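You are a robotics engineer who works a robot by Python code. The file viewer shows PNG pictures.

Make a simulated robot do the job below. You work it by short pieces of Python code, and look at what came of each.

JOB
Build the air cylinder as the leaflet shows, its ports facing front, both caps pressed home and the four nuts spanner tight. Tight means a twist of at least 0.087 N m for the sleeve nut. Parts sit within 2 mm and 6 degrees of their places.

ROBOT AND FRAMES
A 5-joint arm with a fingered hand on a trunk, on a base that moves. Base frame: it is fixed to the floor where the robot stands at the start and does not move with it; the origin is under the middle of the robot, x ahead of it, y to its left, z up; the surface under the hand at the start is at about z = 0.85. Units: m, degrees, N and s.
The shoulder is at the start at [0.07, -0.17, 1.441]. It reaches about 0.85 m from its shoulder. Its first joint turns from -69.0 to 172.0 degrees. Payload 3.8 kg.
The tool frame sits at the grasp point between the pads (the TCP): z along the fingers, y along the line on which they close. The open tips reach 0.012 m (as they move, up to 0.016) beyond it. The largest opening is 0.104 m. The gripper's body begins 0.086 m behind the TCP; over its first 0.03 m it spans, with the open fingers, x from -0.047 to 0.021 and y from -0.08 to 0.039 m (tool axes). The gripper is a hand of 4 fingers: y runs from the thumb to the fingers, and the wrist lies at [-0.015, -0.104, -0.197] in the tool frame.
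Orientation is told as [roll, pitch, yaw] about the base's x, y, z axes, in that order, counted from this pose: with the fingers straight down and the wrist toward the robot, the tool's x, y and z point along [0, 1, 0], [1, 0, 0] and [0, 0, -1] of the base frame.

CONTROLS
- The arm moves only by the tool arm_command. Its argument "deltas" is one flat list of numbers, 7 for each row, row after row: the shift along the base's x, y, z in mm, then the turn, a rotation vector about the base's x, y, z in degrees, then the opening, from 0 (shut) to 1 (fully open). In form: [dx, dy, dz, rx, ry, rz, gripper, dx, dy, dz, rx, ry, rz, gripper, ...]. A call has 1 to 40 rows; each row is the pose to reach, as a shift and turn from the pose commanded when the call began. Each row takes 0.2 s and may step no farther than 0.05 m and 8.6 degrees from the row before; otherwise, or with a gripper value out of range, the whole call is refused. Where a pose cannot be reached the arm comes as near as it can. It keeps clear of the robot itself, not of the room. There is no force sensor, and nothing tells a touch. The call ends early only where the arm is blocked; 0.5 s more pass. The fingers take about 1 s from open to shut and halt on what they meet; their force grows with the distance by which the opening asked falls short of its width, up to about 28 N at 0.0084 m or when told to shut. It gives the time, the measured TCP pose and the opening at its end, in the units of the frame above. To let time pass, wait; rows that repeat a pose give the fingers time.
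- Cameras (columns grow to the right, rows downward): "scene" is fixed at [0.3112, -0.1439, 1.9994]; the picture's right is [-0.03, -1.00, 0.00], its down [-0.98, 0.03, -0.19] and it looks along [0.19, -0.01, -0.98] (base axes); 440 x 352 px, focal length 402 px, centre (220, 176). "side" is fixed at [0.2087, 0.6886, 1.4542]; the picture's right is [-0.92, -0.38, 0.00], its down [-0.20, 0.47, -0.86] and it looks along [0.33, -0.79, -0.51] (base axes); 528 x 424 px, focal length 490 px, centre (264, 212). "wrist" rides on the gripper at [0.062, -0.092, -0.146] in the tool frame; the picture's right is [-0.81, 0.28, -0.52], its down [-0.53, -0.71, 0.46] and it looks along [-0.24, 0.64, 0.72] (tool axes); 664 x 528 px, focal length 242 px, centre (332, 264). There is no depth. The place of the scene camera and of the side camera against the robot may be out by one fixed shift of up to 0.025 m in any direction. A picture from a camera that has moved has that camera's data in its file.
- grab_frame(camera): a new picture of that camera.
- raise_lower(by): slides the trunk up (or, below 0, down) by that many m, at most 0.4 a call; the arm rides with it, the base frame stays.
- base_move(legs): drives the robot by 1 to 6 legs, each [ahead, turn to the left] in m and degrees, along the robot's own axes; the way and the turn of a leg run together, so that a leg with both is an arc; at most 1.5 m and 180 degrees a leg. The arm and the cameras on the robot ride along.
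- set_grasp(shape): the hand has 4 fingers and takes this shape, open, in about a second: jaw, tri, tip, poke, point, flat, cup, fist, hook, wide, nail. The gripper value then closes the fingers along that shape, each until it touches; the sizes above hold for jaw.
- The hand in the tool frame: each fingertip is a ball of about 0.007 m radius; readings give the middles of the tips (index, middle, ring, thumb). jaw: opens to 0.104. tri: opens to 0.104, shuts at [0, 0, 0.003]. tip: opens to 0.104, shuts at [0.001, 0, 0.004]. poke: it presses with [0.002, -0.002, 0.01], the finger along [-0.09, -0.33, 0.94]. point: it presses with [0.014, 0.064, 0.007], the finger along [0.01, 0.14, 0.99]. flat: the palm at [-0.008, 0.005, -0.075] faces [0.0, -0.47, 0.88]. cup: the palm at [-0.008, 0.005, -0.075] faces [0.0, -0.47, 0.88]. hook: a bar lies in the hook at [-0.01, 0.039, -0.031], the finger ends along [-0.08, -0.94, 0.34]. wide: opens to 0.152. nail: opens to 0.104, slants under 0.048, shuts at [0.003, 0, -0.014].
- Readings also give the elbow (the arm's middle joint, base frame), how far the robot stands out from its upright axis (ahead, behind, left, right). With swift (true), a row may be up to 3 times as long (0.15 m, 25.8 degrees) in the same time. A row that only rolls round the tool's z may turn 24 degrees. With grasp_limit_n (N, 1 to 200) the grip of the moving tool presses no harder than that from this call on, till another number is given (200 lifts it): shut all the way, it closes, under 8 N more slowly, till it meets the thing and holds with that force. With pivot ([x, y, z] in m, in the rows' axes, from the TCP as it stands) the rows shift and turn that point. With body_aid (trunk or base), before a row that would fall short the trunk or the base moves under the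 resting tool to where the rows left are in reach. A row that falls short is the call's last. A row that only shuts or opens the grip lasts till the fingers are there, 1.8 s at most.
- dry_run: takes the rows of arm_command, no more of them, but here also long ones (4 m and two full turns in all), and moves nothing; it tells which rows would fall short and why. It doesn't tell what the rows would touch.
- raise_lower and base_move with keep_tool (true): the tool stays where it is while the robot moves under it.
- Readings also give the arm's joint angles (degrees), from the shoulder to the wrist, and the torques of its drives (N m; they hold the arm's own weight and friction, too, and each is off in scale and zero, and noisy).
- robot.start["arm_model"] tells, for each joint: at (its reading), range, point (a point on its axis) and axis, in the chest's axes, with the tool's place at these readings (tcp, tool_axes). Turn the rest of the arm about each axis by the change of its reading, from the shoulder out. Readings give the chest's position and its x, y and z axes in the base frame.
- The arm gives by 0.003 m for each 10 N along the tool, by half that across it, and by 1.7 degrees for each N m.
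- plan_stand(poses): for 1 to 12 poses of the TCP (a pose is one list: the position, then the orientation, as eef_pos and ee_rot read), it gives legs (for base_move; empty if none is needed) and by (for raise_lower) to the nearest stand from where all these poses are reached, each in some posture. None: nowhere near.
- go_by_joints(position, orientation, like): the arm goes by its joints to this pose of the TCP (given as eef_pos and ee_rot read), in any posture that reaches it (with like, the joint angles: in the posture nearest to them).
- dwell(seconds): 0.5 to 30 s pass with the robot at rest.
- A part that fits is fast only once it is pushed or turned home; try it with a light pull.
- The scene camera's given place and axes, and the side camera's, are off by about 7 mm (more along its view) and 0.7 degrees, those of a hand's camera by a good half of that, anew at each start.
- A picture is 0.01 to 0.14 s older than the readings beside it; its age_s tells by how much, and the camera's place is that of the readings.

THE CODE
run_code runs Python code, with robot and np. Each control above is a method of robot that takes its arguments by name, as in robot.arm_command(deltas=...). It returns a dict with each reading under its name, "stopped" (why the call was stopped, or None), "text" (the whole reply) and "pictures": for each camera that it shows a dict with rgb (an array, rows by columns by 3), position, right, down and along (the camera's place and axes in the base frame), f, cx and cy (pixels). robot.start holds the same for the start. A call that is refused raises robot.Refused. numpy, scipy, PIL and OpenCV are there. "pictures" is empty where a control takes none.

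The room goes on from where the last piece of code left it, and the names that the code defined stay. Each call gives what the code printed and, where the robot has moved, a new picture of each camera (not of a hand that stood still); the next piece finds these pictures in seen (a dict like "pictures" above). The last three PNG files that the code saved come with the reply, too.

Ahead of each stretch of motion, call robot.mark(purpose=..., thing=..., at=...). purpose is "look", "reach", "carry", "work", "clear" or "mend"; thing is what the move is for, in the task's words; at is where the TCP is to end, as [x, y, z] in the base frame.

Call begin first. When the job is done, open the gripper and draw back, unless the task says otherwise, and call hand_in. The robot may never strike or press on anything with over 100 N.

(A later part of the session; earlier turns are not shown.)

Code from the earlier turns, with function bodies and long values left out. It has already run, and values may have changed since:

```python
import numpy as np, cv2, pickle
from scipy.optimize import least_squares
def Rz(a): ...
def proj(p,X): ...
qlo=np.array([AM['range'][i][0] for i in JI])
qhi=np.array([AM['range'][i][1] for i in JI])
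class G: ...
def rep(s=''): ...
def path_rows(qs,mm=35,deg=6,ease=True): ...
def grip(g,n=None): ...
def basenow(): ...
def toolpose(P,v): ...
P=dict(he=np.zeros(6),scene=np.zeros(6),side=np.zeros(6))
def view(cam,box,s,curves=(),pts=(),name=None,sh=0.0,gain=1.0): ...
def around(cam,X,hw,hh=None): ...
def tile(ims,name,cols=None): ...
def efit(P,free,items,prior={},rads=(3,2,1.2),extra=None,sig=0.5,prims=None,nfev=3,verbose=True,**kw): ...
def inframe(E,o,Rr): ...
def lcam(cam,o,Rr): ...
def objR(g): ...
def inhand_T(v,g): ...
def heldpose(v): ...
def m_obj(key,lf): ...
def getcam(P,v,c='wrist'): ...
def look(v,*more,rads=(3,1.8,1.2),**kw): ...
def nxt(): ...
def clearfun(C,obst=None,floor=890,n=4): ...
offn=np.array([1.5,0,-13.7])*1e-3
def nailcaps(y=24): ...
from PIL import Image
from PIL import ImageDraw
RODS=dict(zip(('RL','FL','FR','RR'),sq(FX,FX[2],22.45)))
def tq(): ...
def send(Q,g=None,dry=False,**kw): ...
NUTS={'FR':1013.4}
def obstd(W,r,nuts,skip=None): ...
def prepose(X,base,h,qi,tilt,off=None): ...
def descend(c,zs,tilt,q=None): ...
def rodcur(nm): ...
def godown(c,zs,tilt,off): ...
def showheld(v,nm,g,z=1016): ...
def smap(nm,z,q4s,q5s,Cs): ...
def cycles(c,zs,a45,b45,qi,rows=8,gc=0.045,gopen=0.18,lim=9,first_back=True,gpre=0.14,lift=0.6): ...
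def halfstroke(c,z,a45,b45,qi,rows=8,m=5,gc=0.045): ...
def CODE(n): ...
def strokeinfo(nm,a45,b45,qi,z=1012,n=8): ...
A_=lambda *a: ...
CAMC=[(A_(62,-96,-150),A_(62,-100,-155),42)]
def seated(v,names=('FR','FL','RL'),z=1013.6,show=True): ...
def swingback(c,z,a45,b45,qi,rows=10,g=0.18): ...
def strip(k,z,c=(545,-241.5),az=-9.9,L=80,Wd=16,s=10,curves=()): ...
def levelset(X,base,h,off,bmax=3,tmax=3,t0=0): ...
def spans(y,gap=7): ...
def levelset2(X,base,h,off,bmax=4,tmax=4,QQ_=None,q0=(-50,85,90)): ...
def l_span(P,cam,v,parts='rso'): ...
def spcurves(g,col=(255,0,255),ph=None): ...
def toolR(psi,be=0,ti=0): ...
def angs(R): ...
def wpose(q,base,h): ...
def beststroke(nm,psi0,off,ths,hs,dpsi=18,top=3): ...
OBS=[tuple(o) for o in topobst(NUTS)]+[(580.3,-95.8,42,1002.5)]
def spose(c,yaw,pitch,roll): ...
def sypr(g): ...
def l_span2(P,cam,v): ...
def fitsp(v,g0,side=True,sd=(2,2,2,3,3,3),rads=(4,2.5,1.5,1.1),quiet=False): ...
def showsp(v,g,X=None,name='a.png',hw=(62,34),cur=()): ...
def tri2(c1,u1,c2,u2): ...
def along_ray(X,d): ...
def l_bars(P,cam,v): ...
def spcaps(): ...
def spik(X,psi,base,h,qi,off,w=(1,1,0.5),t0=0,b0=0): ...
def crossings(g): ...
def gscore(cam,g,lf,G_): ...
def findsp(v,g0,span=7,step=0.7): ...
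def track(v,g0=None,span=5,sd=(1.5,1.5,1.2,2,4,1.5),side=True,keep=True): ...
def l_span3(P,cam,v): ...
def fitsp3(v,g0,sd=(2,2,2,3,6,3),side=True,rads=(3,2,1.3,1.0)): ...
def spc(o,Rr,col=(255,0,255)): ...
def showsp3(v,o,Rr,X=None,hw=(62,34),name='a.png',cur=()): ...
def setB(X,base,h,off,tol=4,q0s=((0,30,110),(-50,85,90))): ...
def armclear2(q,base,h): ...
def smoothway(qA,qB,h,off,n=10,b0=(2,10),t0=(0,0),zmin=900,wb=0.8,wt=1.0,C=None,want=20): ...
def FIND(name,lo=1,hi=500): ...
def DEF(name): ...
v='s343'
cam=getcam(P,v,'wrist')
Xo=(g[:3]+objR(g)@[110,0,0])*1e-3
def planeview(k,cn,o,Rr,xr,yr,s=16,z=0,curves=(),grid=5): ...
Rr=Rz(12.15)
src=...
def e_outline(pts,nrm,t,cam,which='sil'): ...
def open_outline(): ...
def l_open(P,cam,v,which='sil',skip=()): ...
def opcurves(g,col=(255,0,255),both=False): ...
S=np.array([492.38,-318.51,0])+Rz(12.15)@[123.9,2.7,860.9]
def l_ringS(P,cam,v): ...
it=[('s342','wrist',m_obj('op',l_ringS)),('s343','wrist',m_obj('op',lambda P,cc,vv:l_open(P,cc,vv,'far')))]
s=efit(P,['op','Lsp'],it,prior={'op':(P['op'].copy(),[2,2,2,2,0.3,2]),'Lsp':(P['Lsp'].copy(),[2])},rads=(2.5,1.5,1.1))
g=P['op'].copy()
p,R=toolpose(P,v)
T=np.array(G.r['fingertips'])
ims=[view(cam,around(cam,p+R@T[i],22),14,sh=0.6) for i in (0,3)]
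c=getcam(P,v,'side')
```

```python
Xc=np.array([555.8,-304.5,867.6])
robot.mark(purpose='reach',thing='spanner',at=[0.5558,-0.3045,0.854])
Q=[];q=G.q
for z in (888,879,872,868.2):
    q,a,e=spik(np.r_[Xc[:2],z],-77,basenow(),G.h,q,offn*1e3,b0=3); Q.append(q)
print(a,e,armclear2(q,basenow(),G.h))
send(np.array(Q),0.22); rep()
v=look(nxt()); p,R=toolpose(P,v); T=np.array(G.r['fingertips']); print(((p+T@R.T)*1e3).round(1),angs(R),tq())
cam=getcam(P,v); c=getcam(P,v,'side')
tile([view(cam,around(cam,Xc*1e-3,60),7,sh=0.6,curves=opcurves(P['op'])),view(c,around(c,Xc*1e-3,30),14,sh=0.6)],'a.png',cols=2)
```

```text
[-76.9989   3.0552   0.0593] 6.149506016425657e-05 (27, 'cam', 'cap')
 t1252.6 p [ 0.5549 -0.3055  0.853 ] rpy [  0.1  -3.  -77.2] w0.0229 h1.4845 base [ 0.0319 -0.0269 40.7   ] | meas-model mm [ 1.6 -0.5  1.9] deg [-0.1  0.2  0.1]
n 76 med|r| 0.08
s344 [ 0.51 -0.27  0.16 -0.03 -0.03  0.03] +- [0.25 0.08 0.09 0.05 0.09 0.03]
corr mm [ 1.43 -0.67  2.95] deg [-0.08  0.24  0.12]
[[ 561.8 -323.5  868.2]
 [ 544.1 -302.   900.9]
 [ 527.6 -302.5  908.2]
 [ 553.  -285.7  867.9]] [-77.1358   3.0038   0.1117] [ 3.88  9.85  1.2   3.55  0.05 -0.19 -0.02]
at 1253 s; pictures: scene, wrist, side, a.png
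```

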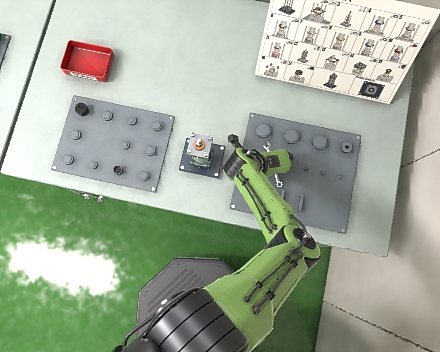

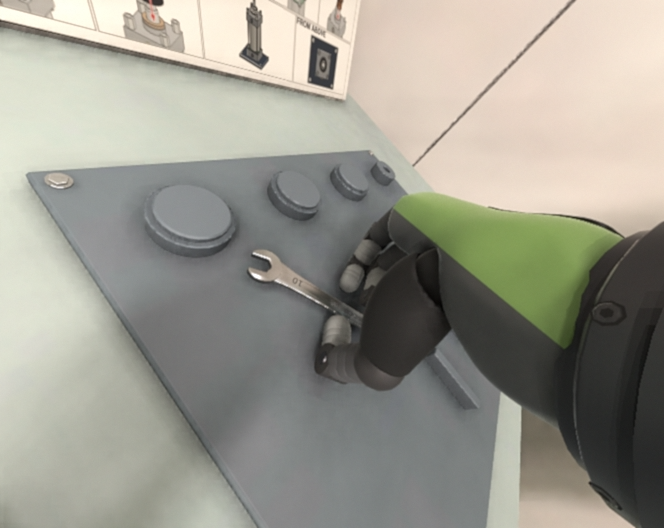

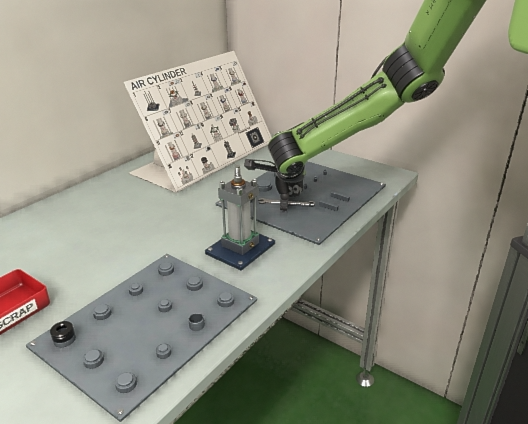

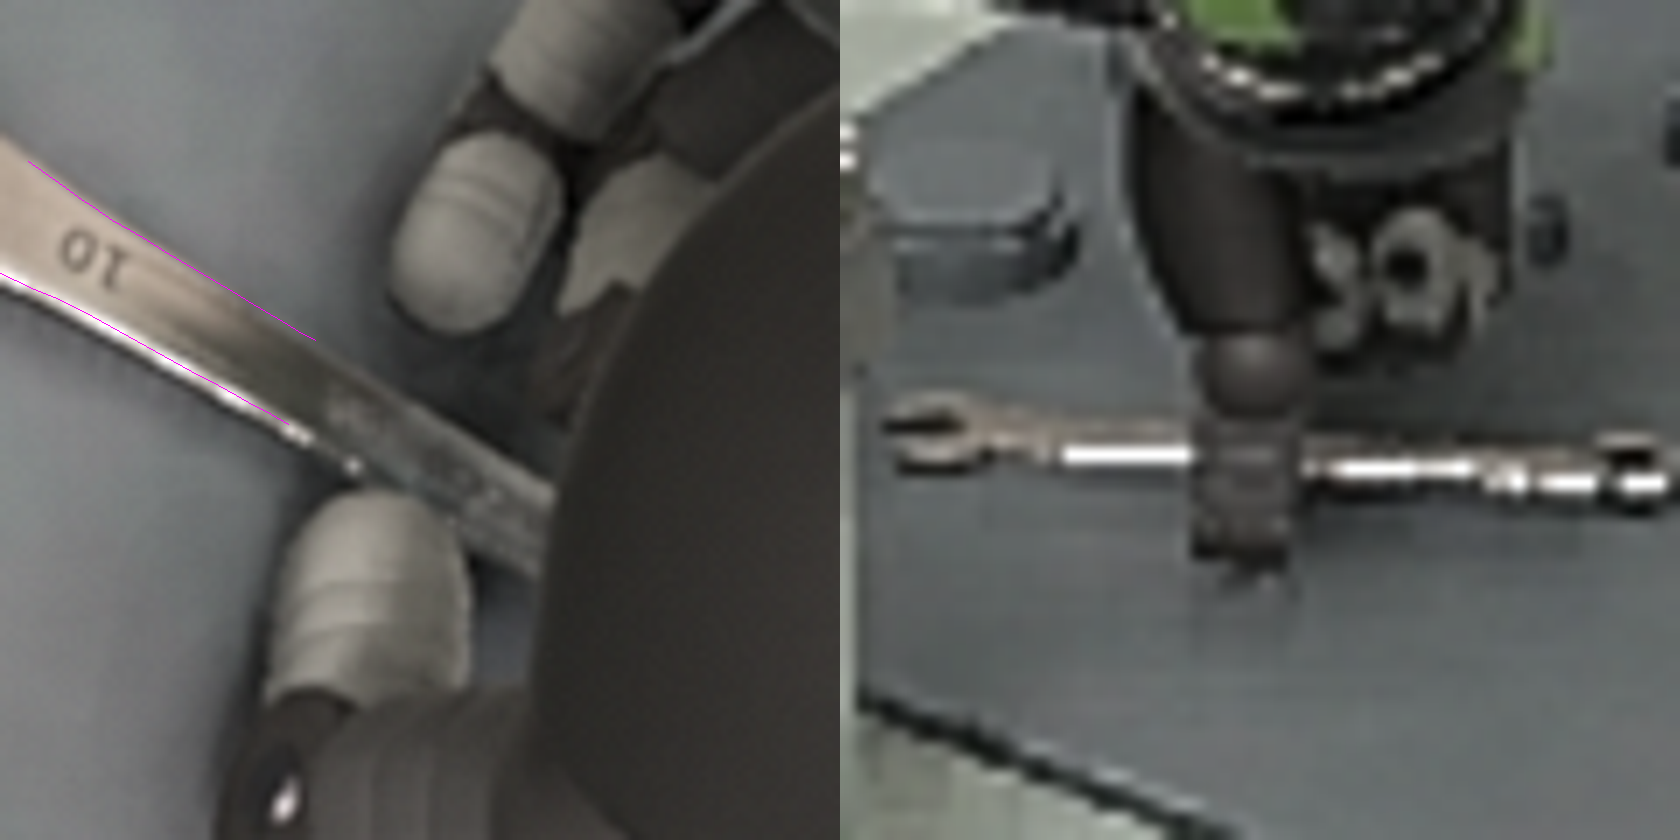

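```python
q,a,e=spik(np.r_[555.2,-304.7,867.4],-77,basenow(),G.h,G.q,offn*1e3,b0=3)
send(np.array([q]),0.22)
grip(0,5); rep()
v=look(nxt()); p,R=toolpose(P,v); T=np.array(G.r['fingertips']); print(((p+T@R.T)*1e3).round(1),T*1e3,angs(R),tq())
def fitop(v,g0,sd=(1.5,1.5,1.0,2,3,3),rads=(3,2,1.3,1.0),which='far',side=False,skip=(),quiet=False):
    P['op']=np.array(g0,float); it=[(v,'wrist',m_obj('op',lambda P,cc,vv:l_open(P,cc,vv,which,skip)))]
    s=efit(P,['op'],it,prior={'op':(P['op'].copy(),list(sd))},rads=rads,verbose=not quiet); g=P['op'].copy(); ho,hR=inhand_T(v,g); ax=hR[:,0]
    if not quiet: print('seat',g[:3].round(2),'ypr',sypr(g).round(1),'+-',s['op'].round(2)); print('  in hand',(ho*1e3).round(2),'yaw %.1f pitch %.1f roll %.1f'%(np.degrees(np.arctan2(ax[1],ax[0])),np.degrees(np.arcsin(ax[2])),np.degrees(np.arcsin(hR[2,1]))))
    return g
g=fitop(v,spose([612.7,-289.43,860.9],13,0.6,0),which='sil')
cam=getcam(P,v); c=getcam(P,v,'side'); X=np.array([580,-298,862])*1e-3
tile([view(cam,around(cam,X,70),6,sh=0.6,curves=opcurves(g)),view(c,around(c,Xc*1e-3,35),12,sh=0.6)],'a.png',cols=2)
```

```text
t1254.7 p [ 0.5543 -0.3052  0.8535] rpy [  0.2  -3.  -77.2] w0.0056 h1.4845 base [ 0.0319 -0.0269 40.7   ] | meas-model mm [ 2.  -0.1  2.7] deg [-0.   0.  -0.1]
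n 74 med|r| 0.06
s345 [-0.72 -0.55  0.15 -0.04  0.07  0.04] +- [0.25 0.08 0.09 0.05 0.09 0.03]
corr mm [ 1.2  -0.65  2.68] deg [-0.04  0.02 -0.  ]
[[ 559.  -311.8  868.2]
 [ 543.2 -302.3  905.3]
 [ 526.7 -301.4  914.6]
 [ 553.4 -291.8  867.9]] [[  4.1   7.9 -14.3]
 [ -9.1  -3.  -52.1]
 [-24.9  -7.  -61.7]
 [  3.1 -12.9 -15.1]] [-77.1327   2.9999   0.2072] [ 3.39 10.05  1.3   3.8   0.09 -0.3  -0.01]
n 81 med|r| 0.18
seat [ 613.39 -291.04  860.52] ypr [11.3 -0.2  6.2] +- [0.17 0.57 0.81 0.93 0.83 1.05]
  in hand [61.71 -0.65 -6.9 ] yaw 1.6 pitch 0.1 roll -9.2
at 1255 s; pictures: scene, wrist, side, a.png
```

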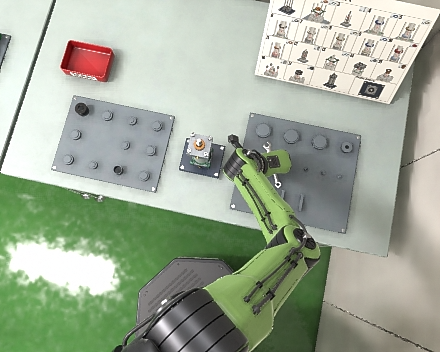

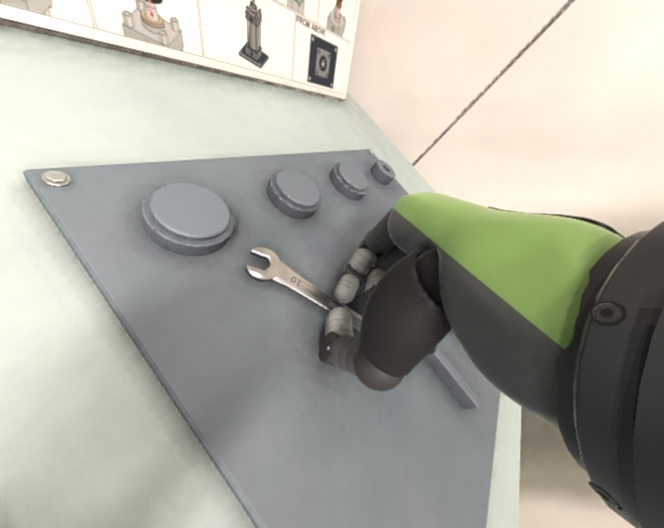

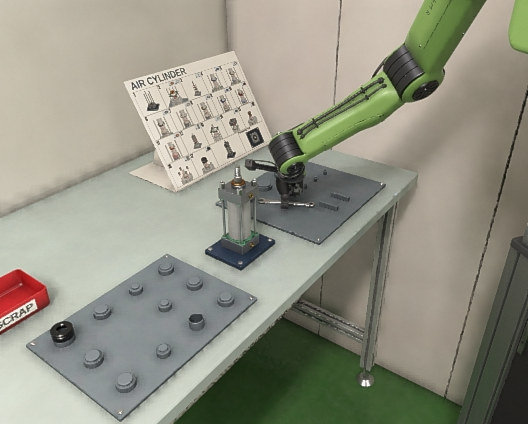

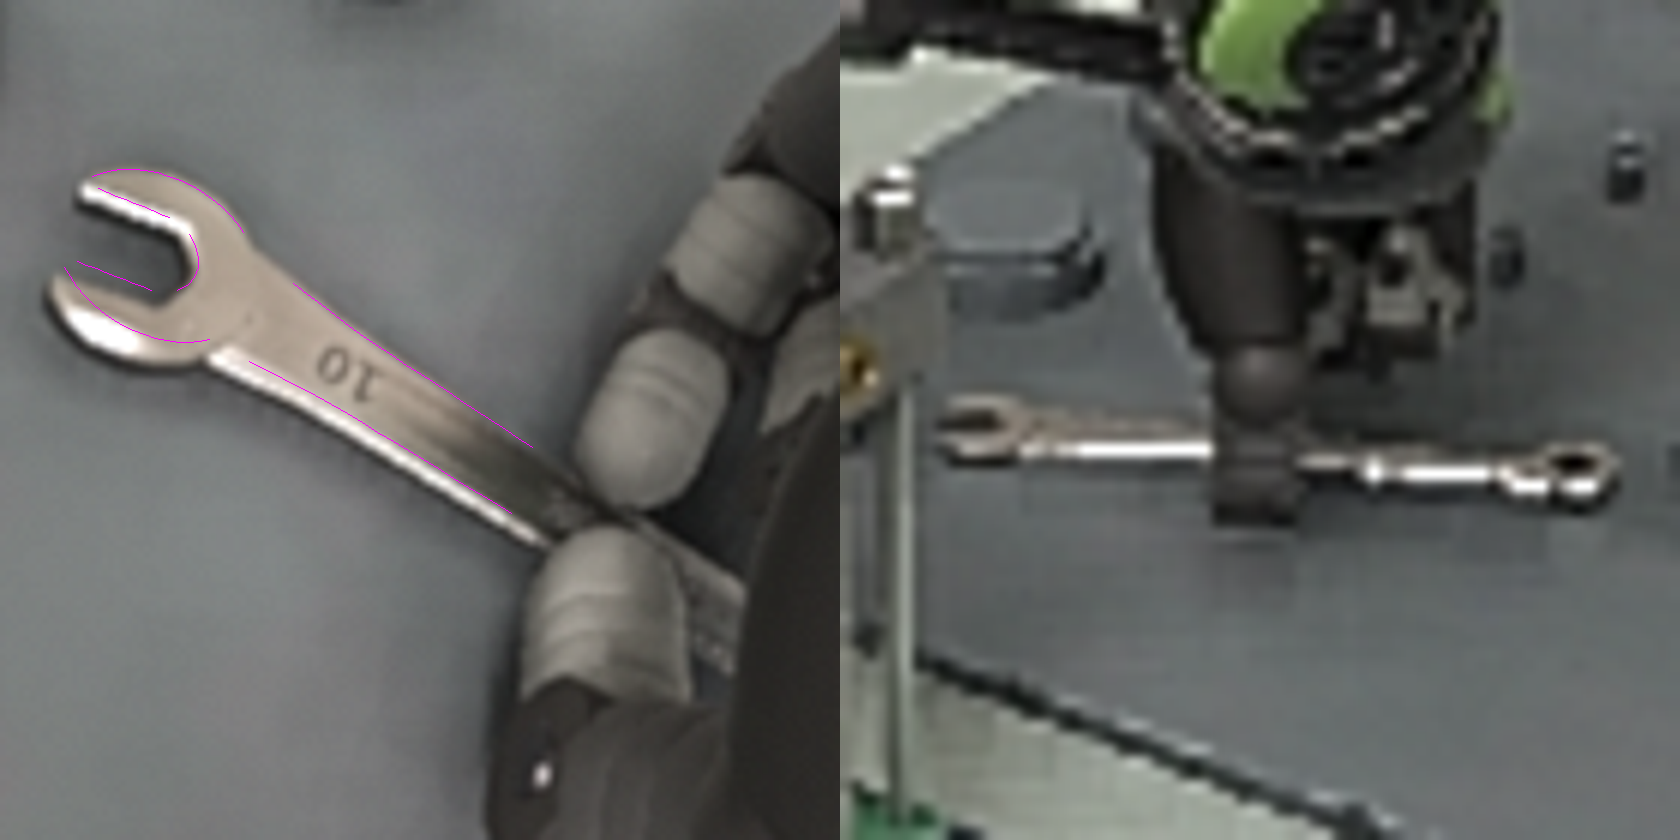

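```python
g=fitop(v,spose([612.7,-289.43,860.9],13,0.6,0),which='far',sd=(1.5,1.5,0.3,2,0.5,0.5))
robot.mark(purpose='carry',thing='spanner',at=[0.554,-0.305,0.878])
Q=[];q=G.q
for z in (872,879,887,892):
    q,a,e=spik(np.r_[555.2,-304.7,z],-77,basenow(),G.h,q,offn*1e3,b0=3); Q.append(q)
G.ho,G.hR=inhand_T(v,g)
send(np.array(Q),0); rep()
v=look(nxt()); p,R=toolpose(P,v); T=np.array(G.r['fingertips']); print(T[[0,3]]*1e3,angs(R),tq())
g=fitop(v,heldpose(v),which='far')
cam=getcam(P,v); c=getcam(P,v,'side'); X=np.array([580,-298,886])*1e-3
tile([view(cam,around(cam,X,70),6,sh=0.6,curves=opcurves(g)),view(c,around(c,np.array([555,-304,886])*1e-3,35),12,sh=0.6)],'a.png',cols=2)
```

```text
n 44 med|r| 0.32
seat [ 612.99 -289.57  861.1 ] ypr [11.6  0.3 -0.9] +- [0.16 0.26 0.29 0.47 0.46 0.47]
  in hand [61.65 -2.14 -7.56] yaw 1.3 pitch 0.6 roll -2.1
 t1256.0 p [ 0.5552 -0.3054  0.8771] rpy [  2.   -4.7 -76.8] w0.0055 h1.4845 base [ 0.0319 -0.0269 40.7   ] | meas-model mm [2.  0.  1.5] deg [-0.1  0.1  0.2]
n 74 med|r| 0.06
s346 [-0.71 -0.66  1.29  0.01  0.06 -0.02] +- [0.26 0.08 0.09 0.06 0.09 0.04]
corr mm [ 0.88 -0.76  2.85] deg [-0.06  0.12  0.21]
[[  4.1   7.9 -14.3]
 [  1.4 -13.1 -14.7]] [-76.7476   4.6711   1.9492] [ 2.86 10.48  1.02  4.54  0.05 -0.34 -0.01]
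n 45 med|r| 0.14
seat [ 612.35 -286.53  886.62] ypr [12.8  1.9 -5.2] +- [0.22 0.66 0.84 1.12 1.16 1.48]
  in hand [61.48 -5.08 -6.5 ] yaw 0.3 pitch 3.9 roll 0.5
at 1256 s; pictures: scene, wrist, side, a.png
```

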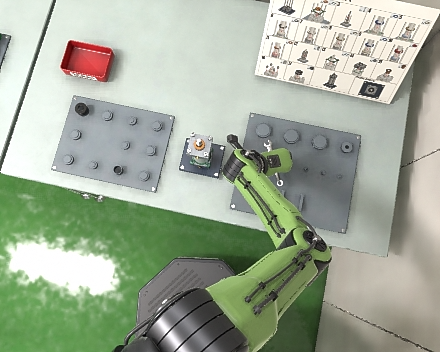

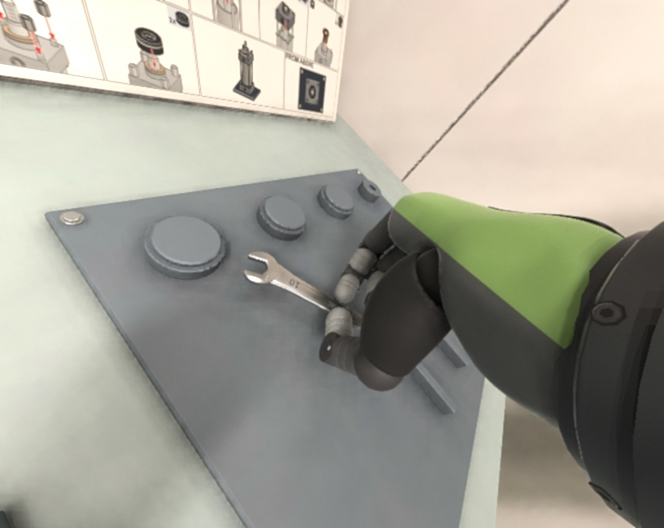

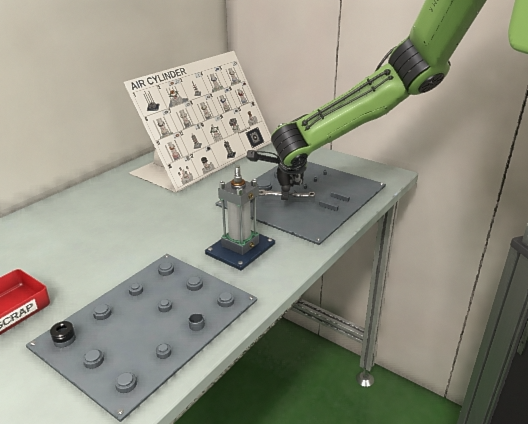

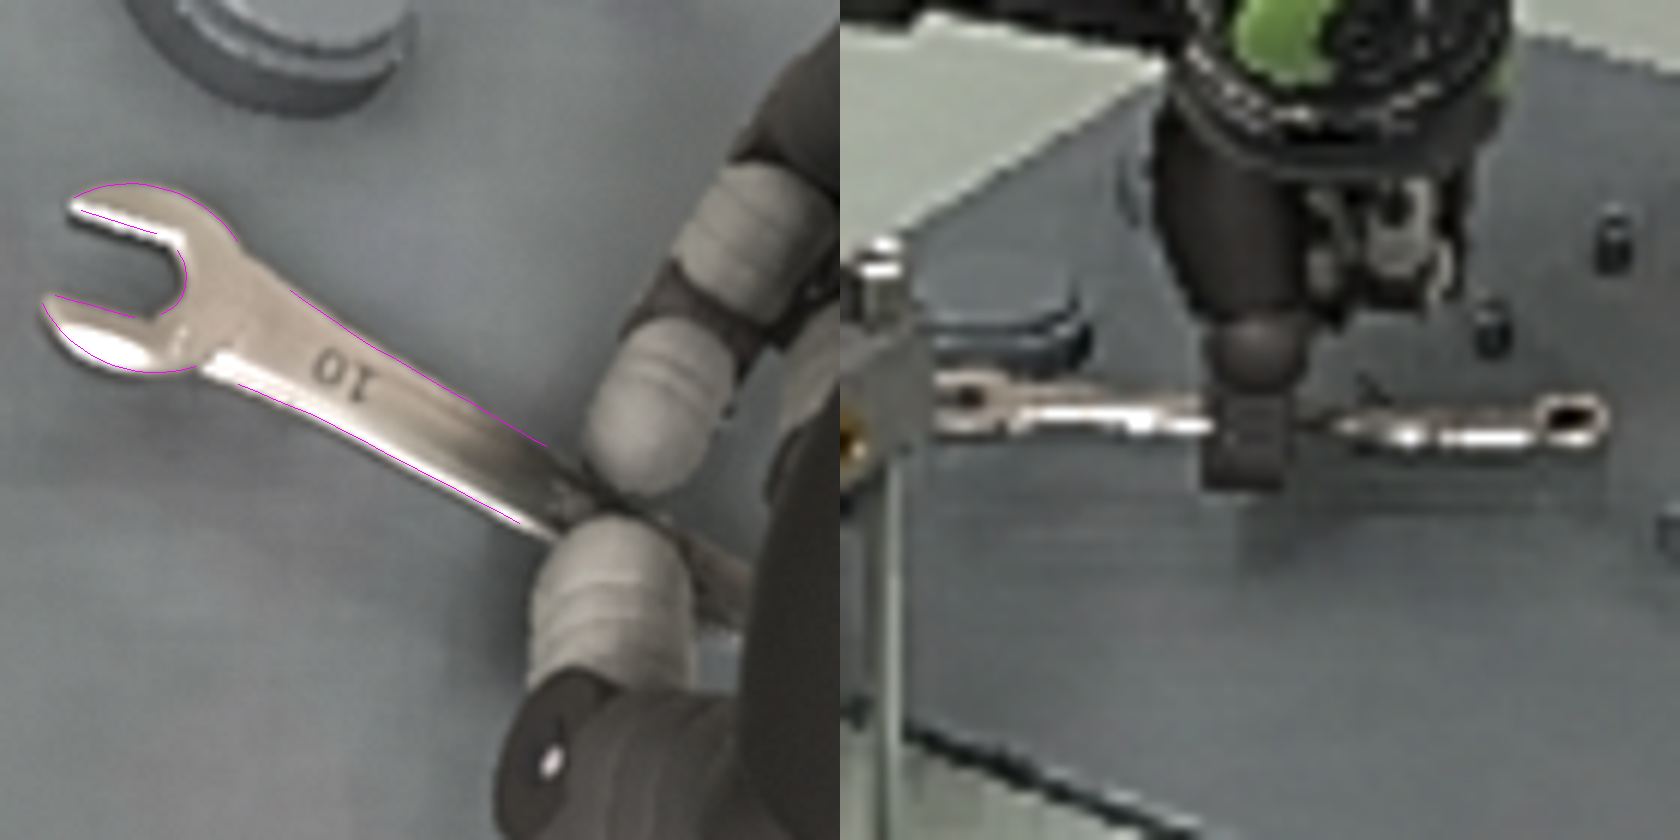

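```python
src='''
TIPS={}
def l_whole(P,cam,v):
    L=P['Lsp'][0]; o=np.array([-L,P['d_op'][5],0])
    return [(inframe(E,o,np.eye(3)),ch) for E,ch in l_span(P,lcam(cam,o,np.eye(3)),v,'rs')]+l_open(P,cam,v,'sil',[('shaft',1),('shaft',-1),('cheek',1),('cheek',-1),('throat',0)])
def m_side(P,cam,v):
    g=P['op']; o=g[:3]+P['so']; Rr=objR(g)
    return [(inframe(E,o,Rr),ch) for E,ch in l_whole(P,lcam(cam,o,Rr),v)]
def hangs(hR): ax=hR[:,0]; return np.degrees([np.arctan2(ax[1],ax[0]),np.arcsin(ax[2]),np.arcsin(hR[2,1])])
def fito(v,g0=None,side=True,rads=(3,2,1.3,1.0),pp=(0.8,1.0),pr=(-1,1.5),skip=(),keep=True,quiet=False,zfix=None,more=None):
    if v not in TIPS: TIPS[v]=np.array(G.r['fingertips'])*1e3
    pin=0.5*(TIPS[v][0]+TIPS[v][3])+[0,0.3,6.5]; p,R=toolpose(P,v)
    P['op']=heldpose(v) if g0 is None else np.array(g0,float); P['so']=np.zeros(3)
    it=[(v,'wrist',m_obj('op',lambda P,cc,vv:l_open(P,cc,vv,'far',skip)))]+([(v,'side',m_side)] if side else [])
    def ex(Q):
        g=Q['op']; ho=R.T@(g[:3]-p*1e3); hR=R.T@objR(g); d=hR.T@(pin-ho); a=hangs(hR)
        r=[(d[1]+1.4)/0.3,d[2]/0.3,(a[1]-pp[0])/pp[1],(a[2]-pr[0])/pr[1]]
        if zfix: r.append((g[2]-zfix[0])/zfix[1])
        return np.array(r)
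    s=efit(P,['op','so'],it,prior={'op':(P['op'].copy(),[3,3,3,5,5,5]),'so':(np.zeros(3),[1.5]*3)},rads=rads,extra=ex,verbose=not quiet); g=P['op'].copy(); ho,hR=inhand_T(v,g)
    if keep: G.ho,G.hR=ho,hR
    if not quiet: print('seat',g[:3].round(2),'ypr',sypr(g).round(1),'+-',s['op'].round(2),'so',P['so'].round(1)); print('  in hand',(ho*1e3).round(2),'ypr',hangs(hR).round(1),'slide %.1f'%(hR.T@(pin-ho*1e3))[0],'hand',angs(R).round(1))
    return g
def wholecurves(g,so=(0,0,0)):
    g2=g.copy(); g2[:3]+=objR(g)@[-P['Lsp'][0],P['d_op'][5],0]+np.array(so); g3=g.copy(); g3[:3]+=so; return spcurves(g2)[:5]+opcurves(g3)[:6:3]
def showo(v,g,name='a.png',cur=(),hw=(42,40),cx=(-12,-50)):
    ims=[]
    for k in (0,1):
        for cn,h,x in zip(('wrist','side'),hw,cx):
            c=getcam(P,v,cn); X=(g[:3]+objR(g)[:,0]*x)*1e-3; ims.append(view(c,around(c,X,h),340/h,sh=0.6,curves=(list(cur)+(opcurves(g) if cn=='wrist' else wholecurves(g,P['so']))) if k else ()))
    tile(ims,name,cols=2)
'''
open('lib67.py','w').write(src); exec(src)
P['Lsp']=np.array([123.6])
TIPS['s345']=np.array([[4.1,7.9,-14.3],[0,0,0],[0,0,0],[3.1,-12.9,-15.1]])
g=fito('s345',spose([612.99,-289.57,861.1],12,0.6,0),pp=(0,5),keep=False)
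g=fito('s346',spose([612.35,-286.53,885.5],14,2,-5),pp=(0,5)); showo('s346',g)
```

```text
n 194 med|r| 0.32
seat [ 612.26 -287.17  864.4 ] ypr [13.8 -2.9  0.2] +- [0.19 0.41 0.51 0.49 0.81 0.33] so [ 1.7  0.3 -0.5]
  in hand [ 61.48  -4.46 -10.98] ypr [-0.8 -2.7 -3.2] slide -58.0 hand [-77.1   3.    0.2]
n 189 med|r| 0.31
seat [ 612.09 -286.44  886.92] ypr [14.9 -0.5 -2.7] +- [0.2  0.41 0.5  0.46 0.83 0.34] so [ 0.6  0.1 -0.7]
  in hand [61.25 -5.2  -6.82] ypr [-1.6  1.3 -2. ] slide -58.6 hand [-76.7   4.7   1.9]
at 1256 s; pictures: a.png
```

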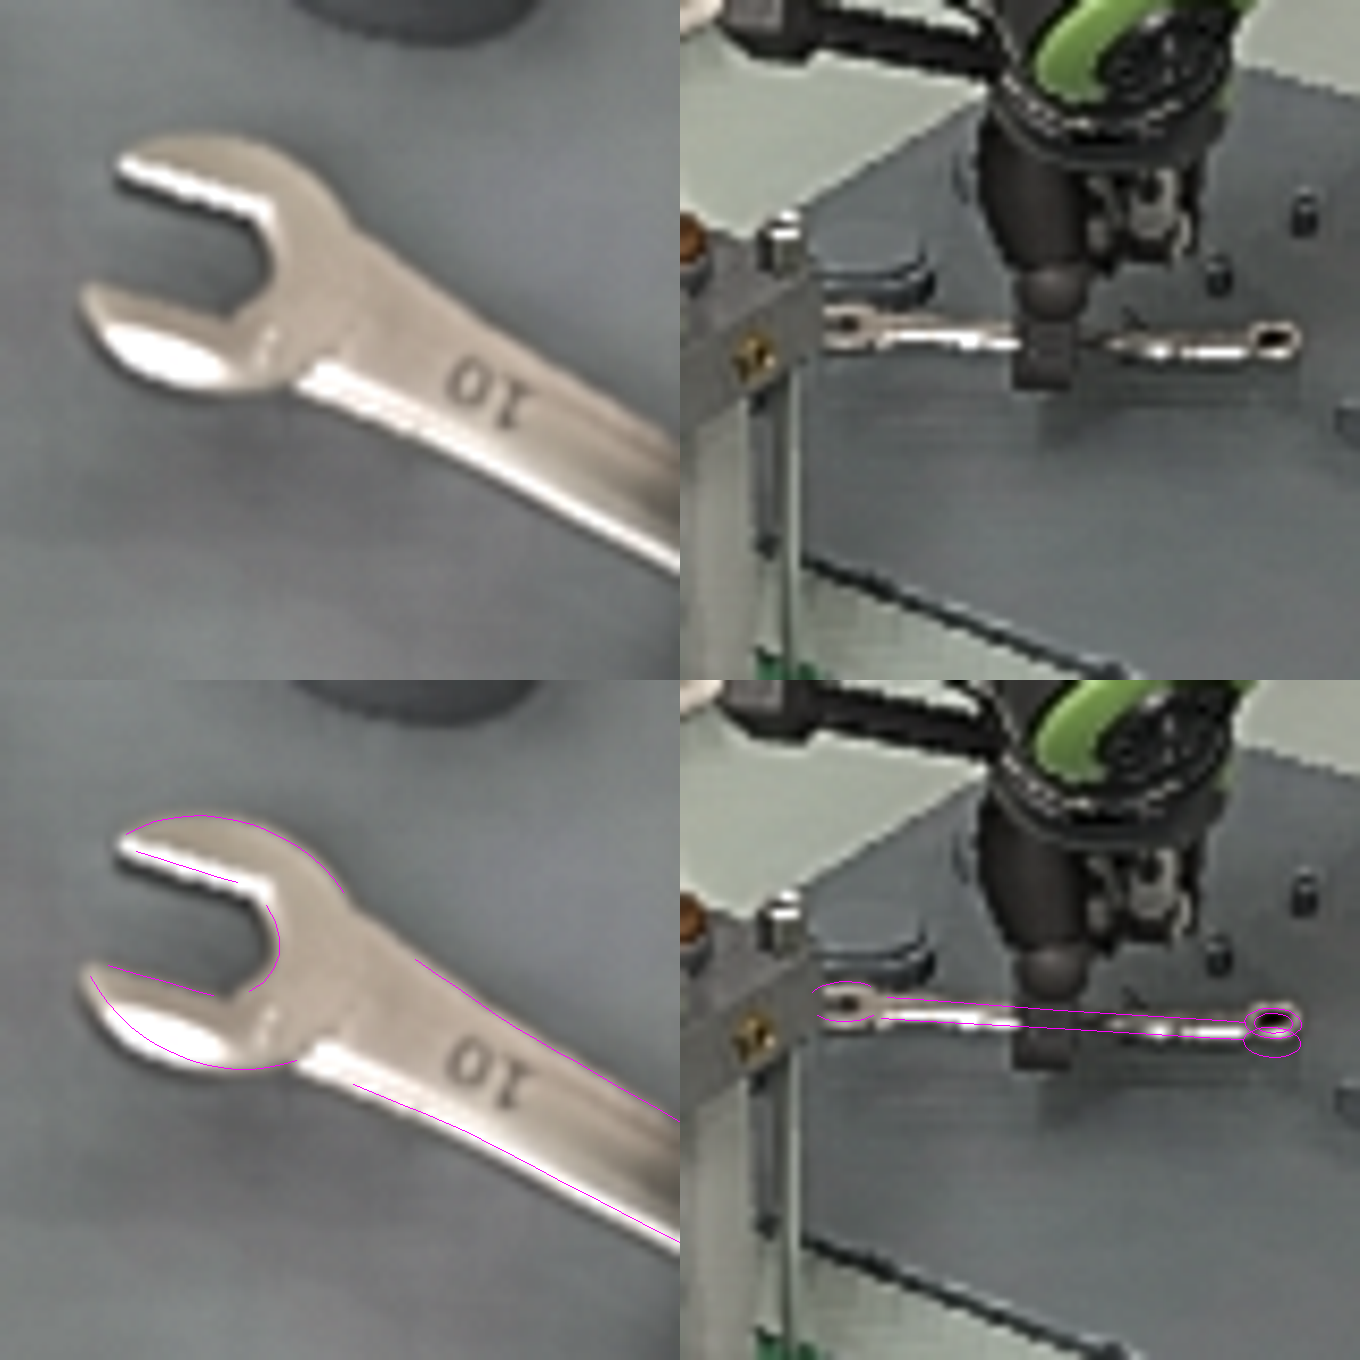

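```python
g0=spose([612.7,-289.43,860.9],13,0.6,0)
ims=[]
for k,gg in (('s343',g0),('s345',spose([612.99,-289.57,861.1],12,0.6,0)),('s346',g)):
    ims.append(planeview(k,'scene',gg[:3],objR(gg),(-140,20),(-20,20),s=11,z=2,curves=[circ0((-123.6,-1.4),8,0,32)[:,:2]]+[p for p,n,t in open_outline().values()],grid=10))
W=Image.new('RGB',(ims[0].width,sum(i.height for i in ims)))
for i,im in enumerate(ims): W.paste(im,(0,i*im.height))
W.save('a.png')
```

```text
at 1256 s; pictures: a.png
```

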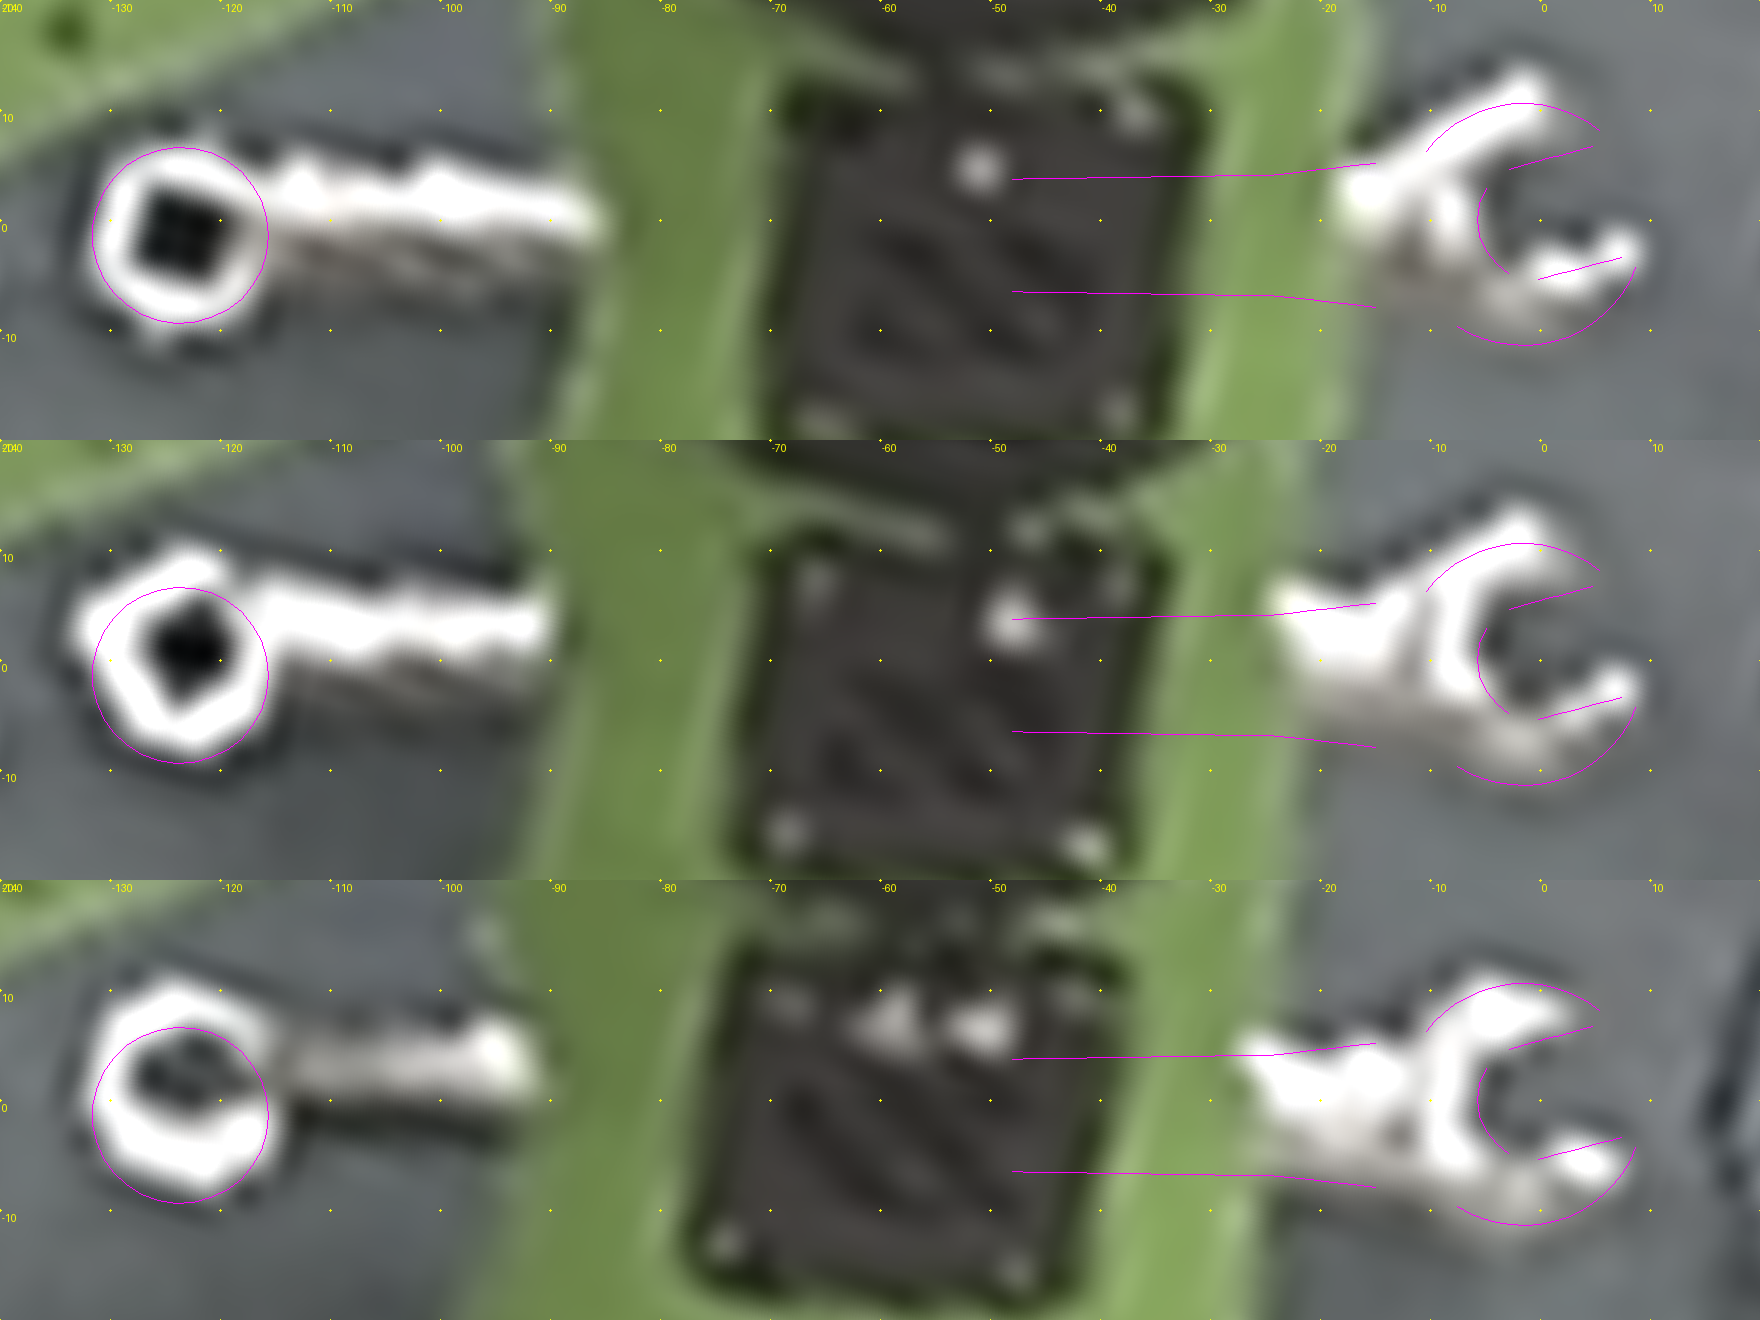

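```python
g=fito('s346',spose([612.35,-287.5,884],13.1,2,-3),side=False,pp=(3.9,0.5))
def spcaps():
    o=G.ho*1e3; e=G.hR[:,0]; return [(o-e*2,o-e*1,11.5),(o-e*14,o-e*60,6),(o-e*60,o-e*114,5.5),(o-e*123,o-e*124,9)]
def spang(q,base=None,h=None):
    p,R=wpose(q,basenow() if base is None else base,G.h if h is None else h); Rr=R@G.hR
    return p+R@G.ho*1e3,np.degrees([np.arctan2(Rr[1,0],Rr[0,0]),-np.arcsin(Rr[2,0]),np.arctan2(Rr[2,1],Rr[2,2])])
def seatik(X,yaw,qi,base=None,h=None,w=(3,1,0.5),p0=0,r0=0):
    """nut seat at X, shaft yaw; least roll and pitch of the spanner"""
    def f(q):
        c,a=spang(q,base,h); return np.r_[10*(c-X),w[0]*((a[0]-yaw+180)%360-180),w[1]*(a[2]-r0),w[2]*(a[1]-p0)]
    s=least_squares(f,np.clip(qi,qlo+2.1,qhi-2.1),bounds=(qlo+2,qhi-2),max_nfev=40); c,a=spang(s.x,base,h); return s.x,a,np.linalg.norm(c-X)
bb=basenow()
for nm,yaw in (('FR',86),('RL',148),('RR',102),('RR',42),('FL',27)):
    out=[]
    for th in (37.5,bb[2],43.5,46.5,49.5):
        b=np.array([bb[0],bb[1],th])
        for h in (1.4845,1.46,1.44,1.42,1.40):
            for s0 in ([-49,73,100,-28,97],[-30,55,105,-70,130]):
                q,a,e=seatik(np.r_[RODS[nm],1007],yaw,np.array(s0,float),b,h)
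                if e>0.3: continue
                q2,a2,e2=seatik(np.r_[RODS[nm],1007],yaw-15,q,b,h)
                out.append((round(max(1.5*abs(a[2]),0.75*abs(a[1]),abs(a2[2]),abs(a2[1])/2,abs(a[0]-yaw)),1),round(th,1),h,q.round().astype(int).tolist(),a.round().tolist(),a2.round().tolist())); break
    out.sort(); print(nm,yaw)
    for o in out[:4]+[o for o in out if abs(o[1]-bb[2])<0.2][:2]: print('   ',o)
```

```text
n 48 med|r| 0.10
seat [ 612.83 -288.29  884.3 ] ypr [12.9  1.9 -6.7] +- [0.17 0.4  0.51 0.39 1.03 0.42] so [0. 0. 0.]
  in hand [61.46 -3.45 -4.04] ypr [0.2 3.8 2. ] slide -58.8 hand [-76.7   4.7   1.9]
FR 86
    (np.float64(1.6), 43.5, 1.4845, [-52, 70, 113, -46, 112], [86.0, -1.0, -1.0], [71.0, -3.0, -2.0])
    (np.float64(2.1), 46.5, 1.4845, [-60, 79, 114, -50, 123], [86.0, 3.0, 1.0], [71.0, -2.0, -1.0])
    (np.float64(3.8), np.float64(40.6), 1.4845, [-46, 63, 112, -45, 102], [86.0, -4.0, -3.0], [71.0, -3.0, -2.0])
    (np.float64(5.6), 37.5, 1.46, [-45, 66, 115, -45, 104], [86.0, -6.0, -4.0], [71.0, -5.0, -4.0])
    (np.float64(3.8), np.float64(40.6), 1.4845, [-46, 63, 112, -45, 102], [86.0, -4.0, -3.0], [71.0, -3.0, -2.0])
    (np.float64(17.6), np.float64(40.6), 1.46, [-59, 82, 103, -15, 131], [87.0, -18.0, 12.0], [71.0, -6.0, -2.0])
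RL 148
    (np.float64(4.6), np.float64(40.6), 1.4, [-54, 107, 94, 4, 91], [148.0, 6.0, 1.0], [133.0, -3.0, -0.0])
    (np.float64(4.8), 43.5, 1.42, [-55, 101, 92, 4, 88], [148.0, 6.0, 0.0], [133.0, -3.0, 0.0])
    (np.float64(5.1), 46.5, 1.42, [-55, 96, 85, 16, 90], [148.0, -1.0, -0.0], [133.0, -10.0, 1.0])
    (np.float64(5.2), 46.5, 1.44, [-55, 95, 90, 4, 84], [148.0, 7.0, 0.0], [133.0, -2.0, 0.0])
    (np.float64(4.6), np.float64(40.6), 1.4, [-54, 107, 94, 4, 91], [148.0, 6.0, 1.0], [133.0, -3.0, -0.0])
    (np.float64(16.4), np.float64(40.6), 1.42, [-42, 86, 104, -14, 61], [148.0, 22.0, -10.0], [132.0, 12.0, -8.0])
RR 102
    (np.float64(4.6), 43.5, 1.4845, [-50, 74, 98, -24, 102], [102.0, -2.0, -3.0], [87.0, -5.0, -2.0])
    (np.float64(4.7), np.float64(40.6), 1.46, [-51, 81, 102, -25, 107], [102.0, -3.0, -3.0], [87.0, -7.0, -3.0])
    (np.float64(8.2), 46.5, 1.4845, [-62, 89, 105, -40, 115], [102.0, 11.0, -0.0], [87.0, 0.0, 0.0])
    (np.float64(8.3), 37.5, 1.44, [-48, 81, 104, -25, 105], [102.0, -4.0, -6.0], [87.0, -10.0, -4.0])
    (np.float64(4.7), np.float64(40.6), 1.46, [-51, 81, 102, -25, 107], [102.0, -3.0, -3.0], [87.0, -7.0, -3.0])
    (np.float64(11.8), np.float64(40.6), 1.4845, [-42, 66, 99, -25, 90], [102.0, -2.0, -8.0], [87.0, -6.0, -5.0])
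RR 42
    (np.float64(1.9), 37.5, 1.4845, [-19, 38, 112, -91, 100], [42.0, -0.0, -1.0], [27.0, 1.0, 2.0])
    (np.float64(3.6), 37.5, 1.46, [-19, 40, 116, -95, 102], [42.0, -1.0, -2.0], [27.0, 0.0, 0.0])
    (np.float64(3.7), np.float64(40.6), 1.4845, [-24, 42, 113, -89, 108], [42.0, -2.0, -2.0], [27.0, -1.0, -1.0])
    (np.float64(5.2), 43.5, 1.4845, [-30, 45, 114, -85, 118], [42.0, -5.0, -3.0], [27.0, -3.0, -2.0])
    (np.float64(3.7), np.float64(40.6), 1.4845, [-24, 42, 113, -89, 108], [42.0, -2.0, -2.0], [27.0, -1.0, -1.0])
    (np.float64(6.2), np.float64(40.6), 1.46, [-26, 44, 118, -91, 112], [42.0, -4.0, -4.0], [27.0, -2.0, -2.0])
FL 27
    (np.float64(2.3), 49.5, 1.4845, [-23, 35, 117, -107, 125], [27.0, -1.0, -1.0], [12.0, -5.0, 1.0])
    (np.float64(3.8), 46.5, 1.4845, [-19, 33, 116, -109, 118], [27.0, 1.0, 1.0], [12.0, -3.0, 4.0])
    (np.float64(4.4), 49.5, 1.46, [-24, 37, 122, -110, 127], [27.0, -3.0, -2.0], [12.0, -9.0, 2.0])
    (np.float64(4.6), 46.5, 1.46, [-20, 35, 121, -112, 120], [27.0, -1.0, 0.0], [12.0, -7.0, 5.0])
    (np.float64(9.0), np.float64(40.6), 1.4845, [-12, 28, 114, -111, 108], [27.0, 4.0, 6.0], [12.0, -1.0, 9.0])
    (np.float64(9.8), np.float64(40.6), 1.44, [-14, 31, 123, -113, 112], [27.0, -2.0, 5.0], [13.0, -8.0, 10.0])
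at 1256 s; pictures: none, as the robot has not moved
```

```python
g=fito('s346',spose([612.8,-288.3,884.3],13,2,-5),side=False,pp=(3.9,0.5),pr=(0.5,0.5))
def uv(a): return np.array([np.cos(np.radians(a)),np.sin(np.radians(a))])
print({k:np.round(v_,2) for k,v_ in NUTS.items()} if isinstance(NUTS,dict) else NUTS)
qB,a,e=seatik(np.r_[np.array(RODS['FR'])-22*uv(101),1009],86,np.array([-46,63,112,-45,102.])); print(qB.round(1),a.round(1),e,angs(wpose(qB,basenow(),G.h)[1]))
C=nailcaps(11)+spcaps()+CAMC
W=smoothway(G.q,qB,G.h,offn*1e3,n=10,b0=(4.7,2),t0=(2,6),zmin=890,C=C,want=20)
Q=path_rows(W,mm=22,deg=5); cf=clearfun(C,OBS,floor=860)
for q in Q: c,a=spang(q); print(q.round(),c.round(),a.round(),cf(q).min().round(),armclear2(q,basenow(),G.h))
```

```text
n 48 med|r| 0.17
seat [ 612.77 -288.12  884.56] ypr [13.1  1.7 -5.7] +- [0.16 0.38 0.48 0.38 0.59 0.44] so [0. 0. 0.]
  in hand [61.44 -3.61 -4.32] ypr [0.  3.7 1. ] slide -58.8 hand [-76.7   4.7   1.9]
{'FR': np.float64(1013.4), 'RL': np.float64(1013.5), 'FL': np.float64(1013.6), 'RR': np.float64(1013.7)}
[-50.7  69.9 111.2 -44.3 108.8] [86.  -1.6 -0.8] 0.001465786483173821 [-3.9478 -0.2645  5.2437]
[-18.  38.  77. -77. 123.] [ 613. -288.  888.] [15.  1. -6.] 13.0 (27, 'cam', 'cap')
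[-21.  39.  80. -75. 122.] [ 613. -287.  896.] [19.  1. -6.] 19.0 (32, 'cam', 'cap')
[-25.  41.  83. -73. 120.] [ 612. -283.  904.] [24.  1. -6.] 26.0 (37, 'cam', 'cap')
[-28.  43.  86. -70. 119.] [ 610. -276.  913.] [29.  0. -5.] 32.0 (44, 'cam', 'cap')
[-31.  45.  89. -68. 118.] [ 608. -268.  921.] [35.  0. -5.] 40.0 (50, 'cam', 'cap')
[-33.  47.  92. -65. 117.] [ 605. -259.  930.] [40. -0. -5.] 48.0 (57, 'cam', 'cap')
[-36.  49.  94. -63. 116.] [ 603. -249.  940.] [45. -0. -5.] 55.0 (66, 'cam', 'cap')
[-38.  52.  97. -60. 116.] [ 600. -238.  949.] [50. -1. -4.] 62.0 (75, 'cam', 'cap')
[-41.  54.  99. -58. 115.] [ 596. -225.  959.] [55. -1. -4.] 70.0 (83, 'cam', 'cap')
[-43.  57. 101. -55. 114.] [ 592. -213.  967.] [60. -1. -3.] 65.0 (92, 'cam', 'cap')
[-45.  59. 103. -53. 113.] [ 587. -199.  976.] [65. -1. -3.] 51.0 (101, 'cam', 'cap')
[-47.  62. 105. -51. 113.] [ 581. -185.  984.] [70. -1. -2.] 37.0 (109, 'cam', 'rod')
[-48.  64. 107. -49. 111.] [ 574. -170.  991.] [75. -1. -2.] 22.0 (117, 'cam', 'rod')
[-49.  67. 109. -47. 110.] [ 567. -154.  999.] [80. -1. -1.] 8.0 (120, 'wrist', 'cap')
[-50.  69. 110. -45. 109.] [ 560. -140. 1006.] [84. -1. -1.] -3.0 (120, 'wrist', 'cap')
[-51.  70. 111. -44. 109.] [ 557. -134. 1009.] [86. -2. -1.] -4.0 (121, 'wrist', 'cap')
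at 1256 s; pictures: none, as the robot has not moved
```

```python
qB,a,e=seatik(np.r_[np.array(RODS['FR'])-28*uv(101),1009],86,qB)
W=smoothway(G.q,qB,G.h,offn*1e3,n=10,b0=(4.7,0),t0=(2,5),zmin=890,C=C,want=20)
Q=path_rows(W,mm=20,deg=5)
robot.mark(purpose='carry',thing='spanner',at=list(wpose(qB,basenow(),G.h)[0]*1e-3))
send(Q,0); rep()
v=look(nxt(),rads=(5,3,1.8,1.2)); print(np.array(G.r['fingertips'])[[0,3]]*1e3,tq())
g=fito(v,side=False,pp=(3.7,2),pr=(1,1)); showo(v,g,cx=(8,-40),hw=(50,40))
```

```text
t1259.5 p [ 0.5591 -0.1999  1.0006] rpy [ 4.4  0.3 -3.9] w0.0040 h1.4845 base [ 0.0319 -0.0269 40.7   ] | meas-model mm [ 2.3 -0.1  3.8] deg [-0.3 -0.2  0.3]
n 192 med|r| 0.12
s347 [-0.35 -0.35 -0.82 -0.08 -0.03 -0.04] +- [0.15 0.09 0.12 0.02 0.05 0.04]
corr mm [ 1.71 -0.27  3.13] deg [-0.43 -0.2   0.19]
[[  3.3   8.9 -11.9]
 [  1.5 -11.7 -15.8]] [ 1.65  8.18  1.29  2.47  0.05 -0.08  0.07]
n 7 med|r| 0.31
seat [ 562.04 -138.7  1009.35] ypr [82.6 -1.8 -0.6] +- [1.93 1.09 1.62 2.9  1.57 0.99] so [0. 0. 0.]
  in hand [62.03 -0.74 -4.76] ypr [3.4 2.5 1.1] slide -59.6 hand [-4.  -0.3  4.3]
at 1260 s; pictures: scene, wrist, side, a.png
```

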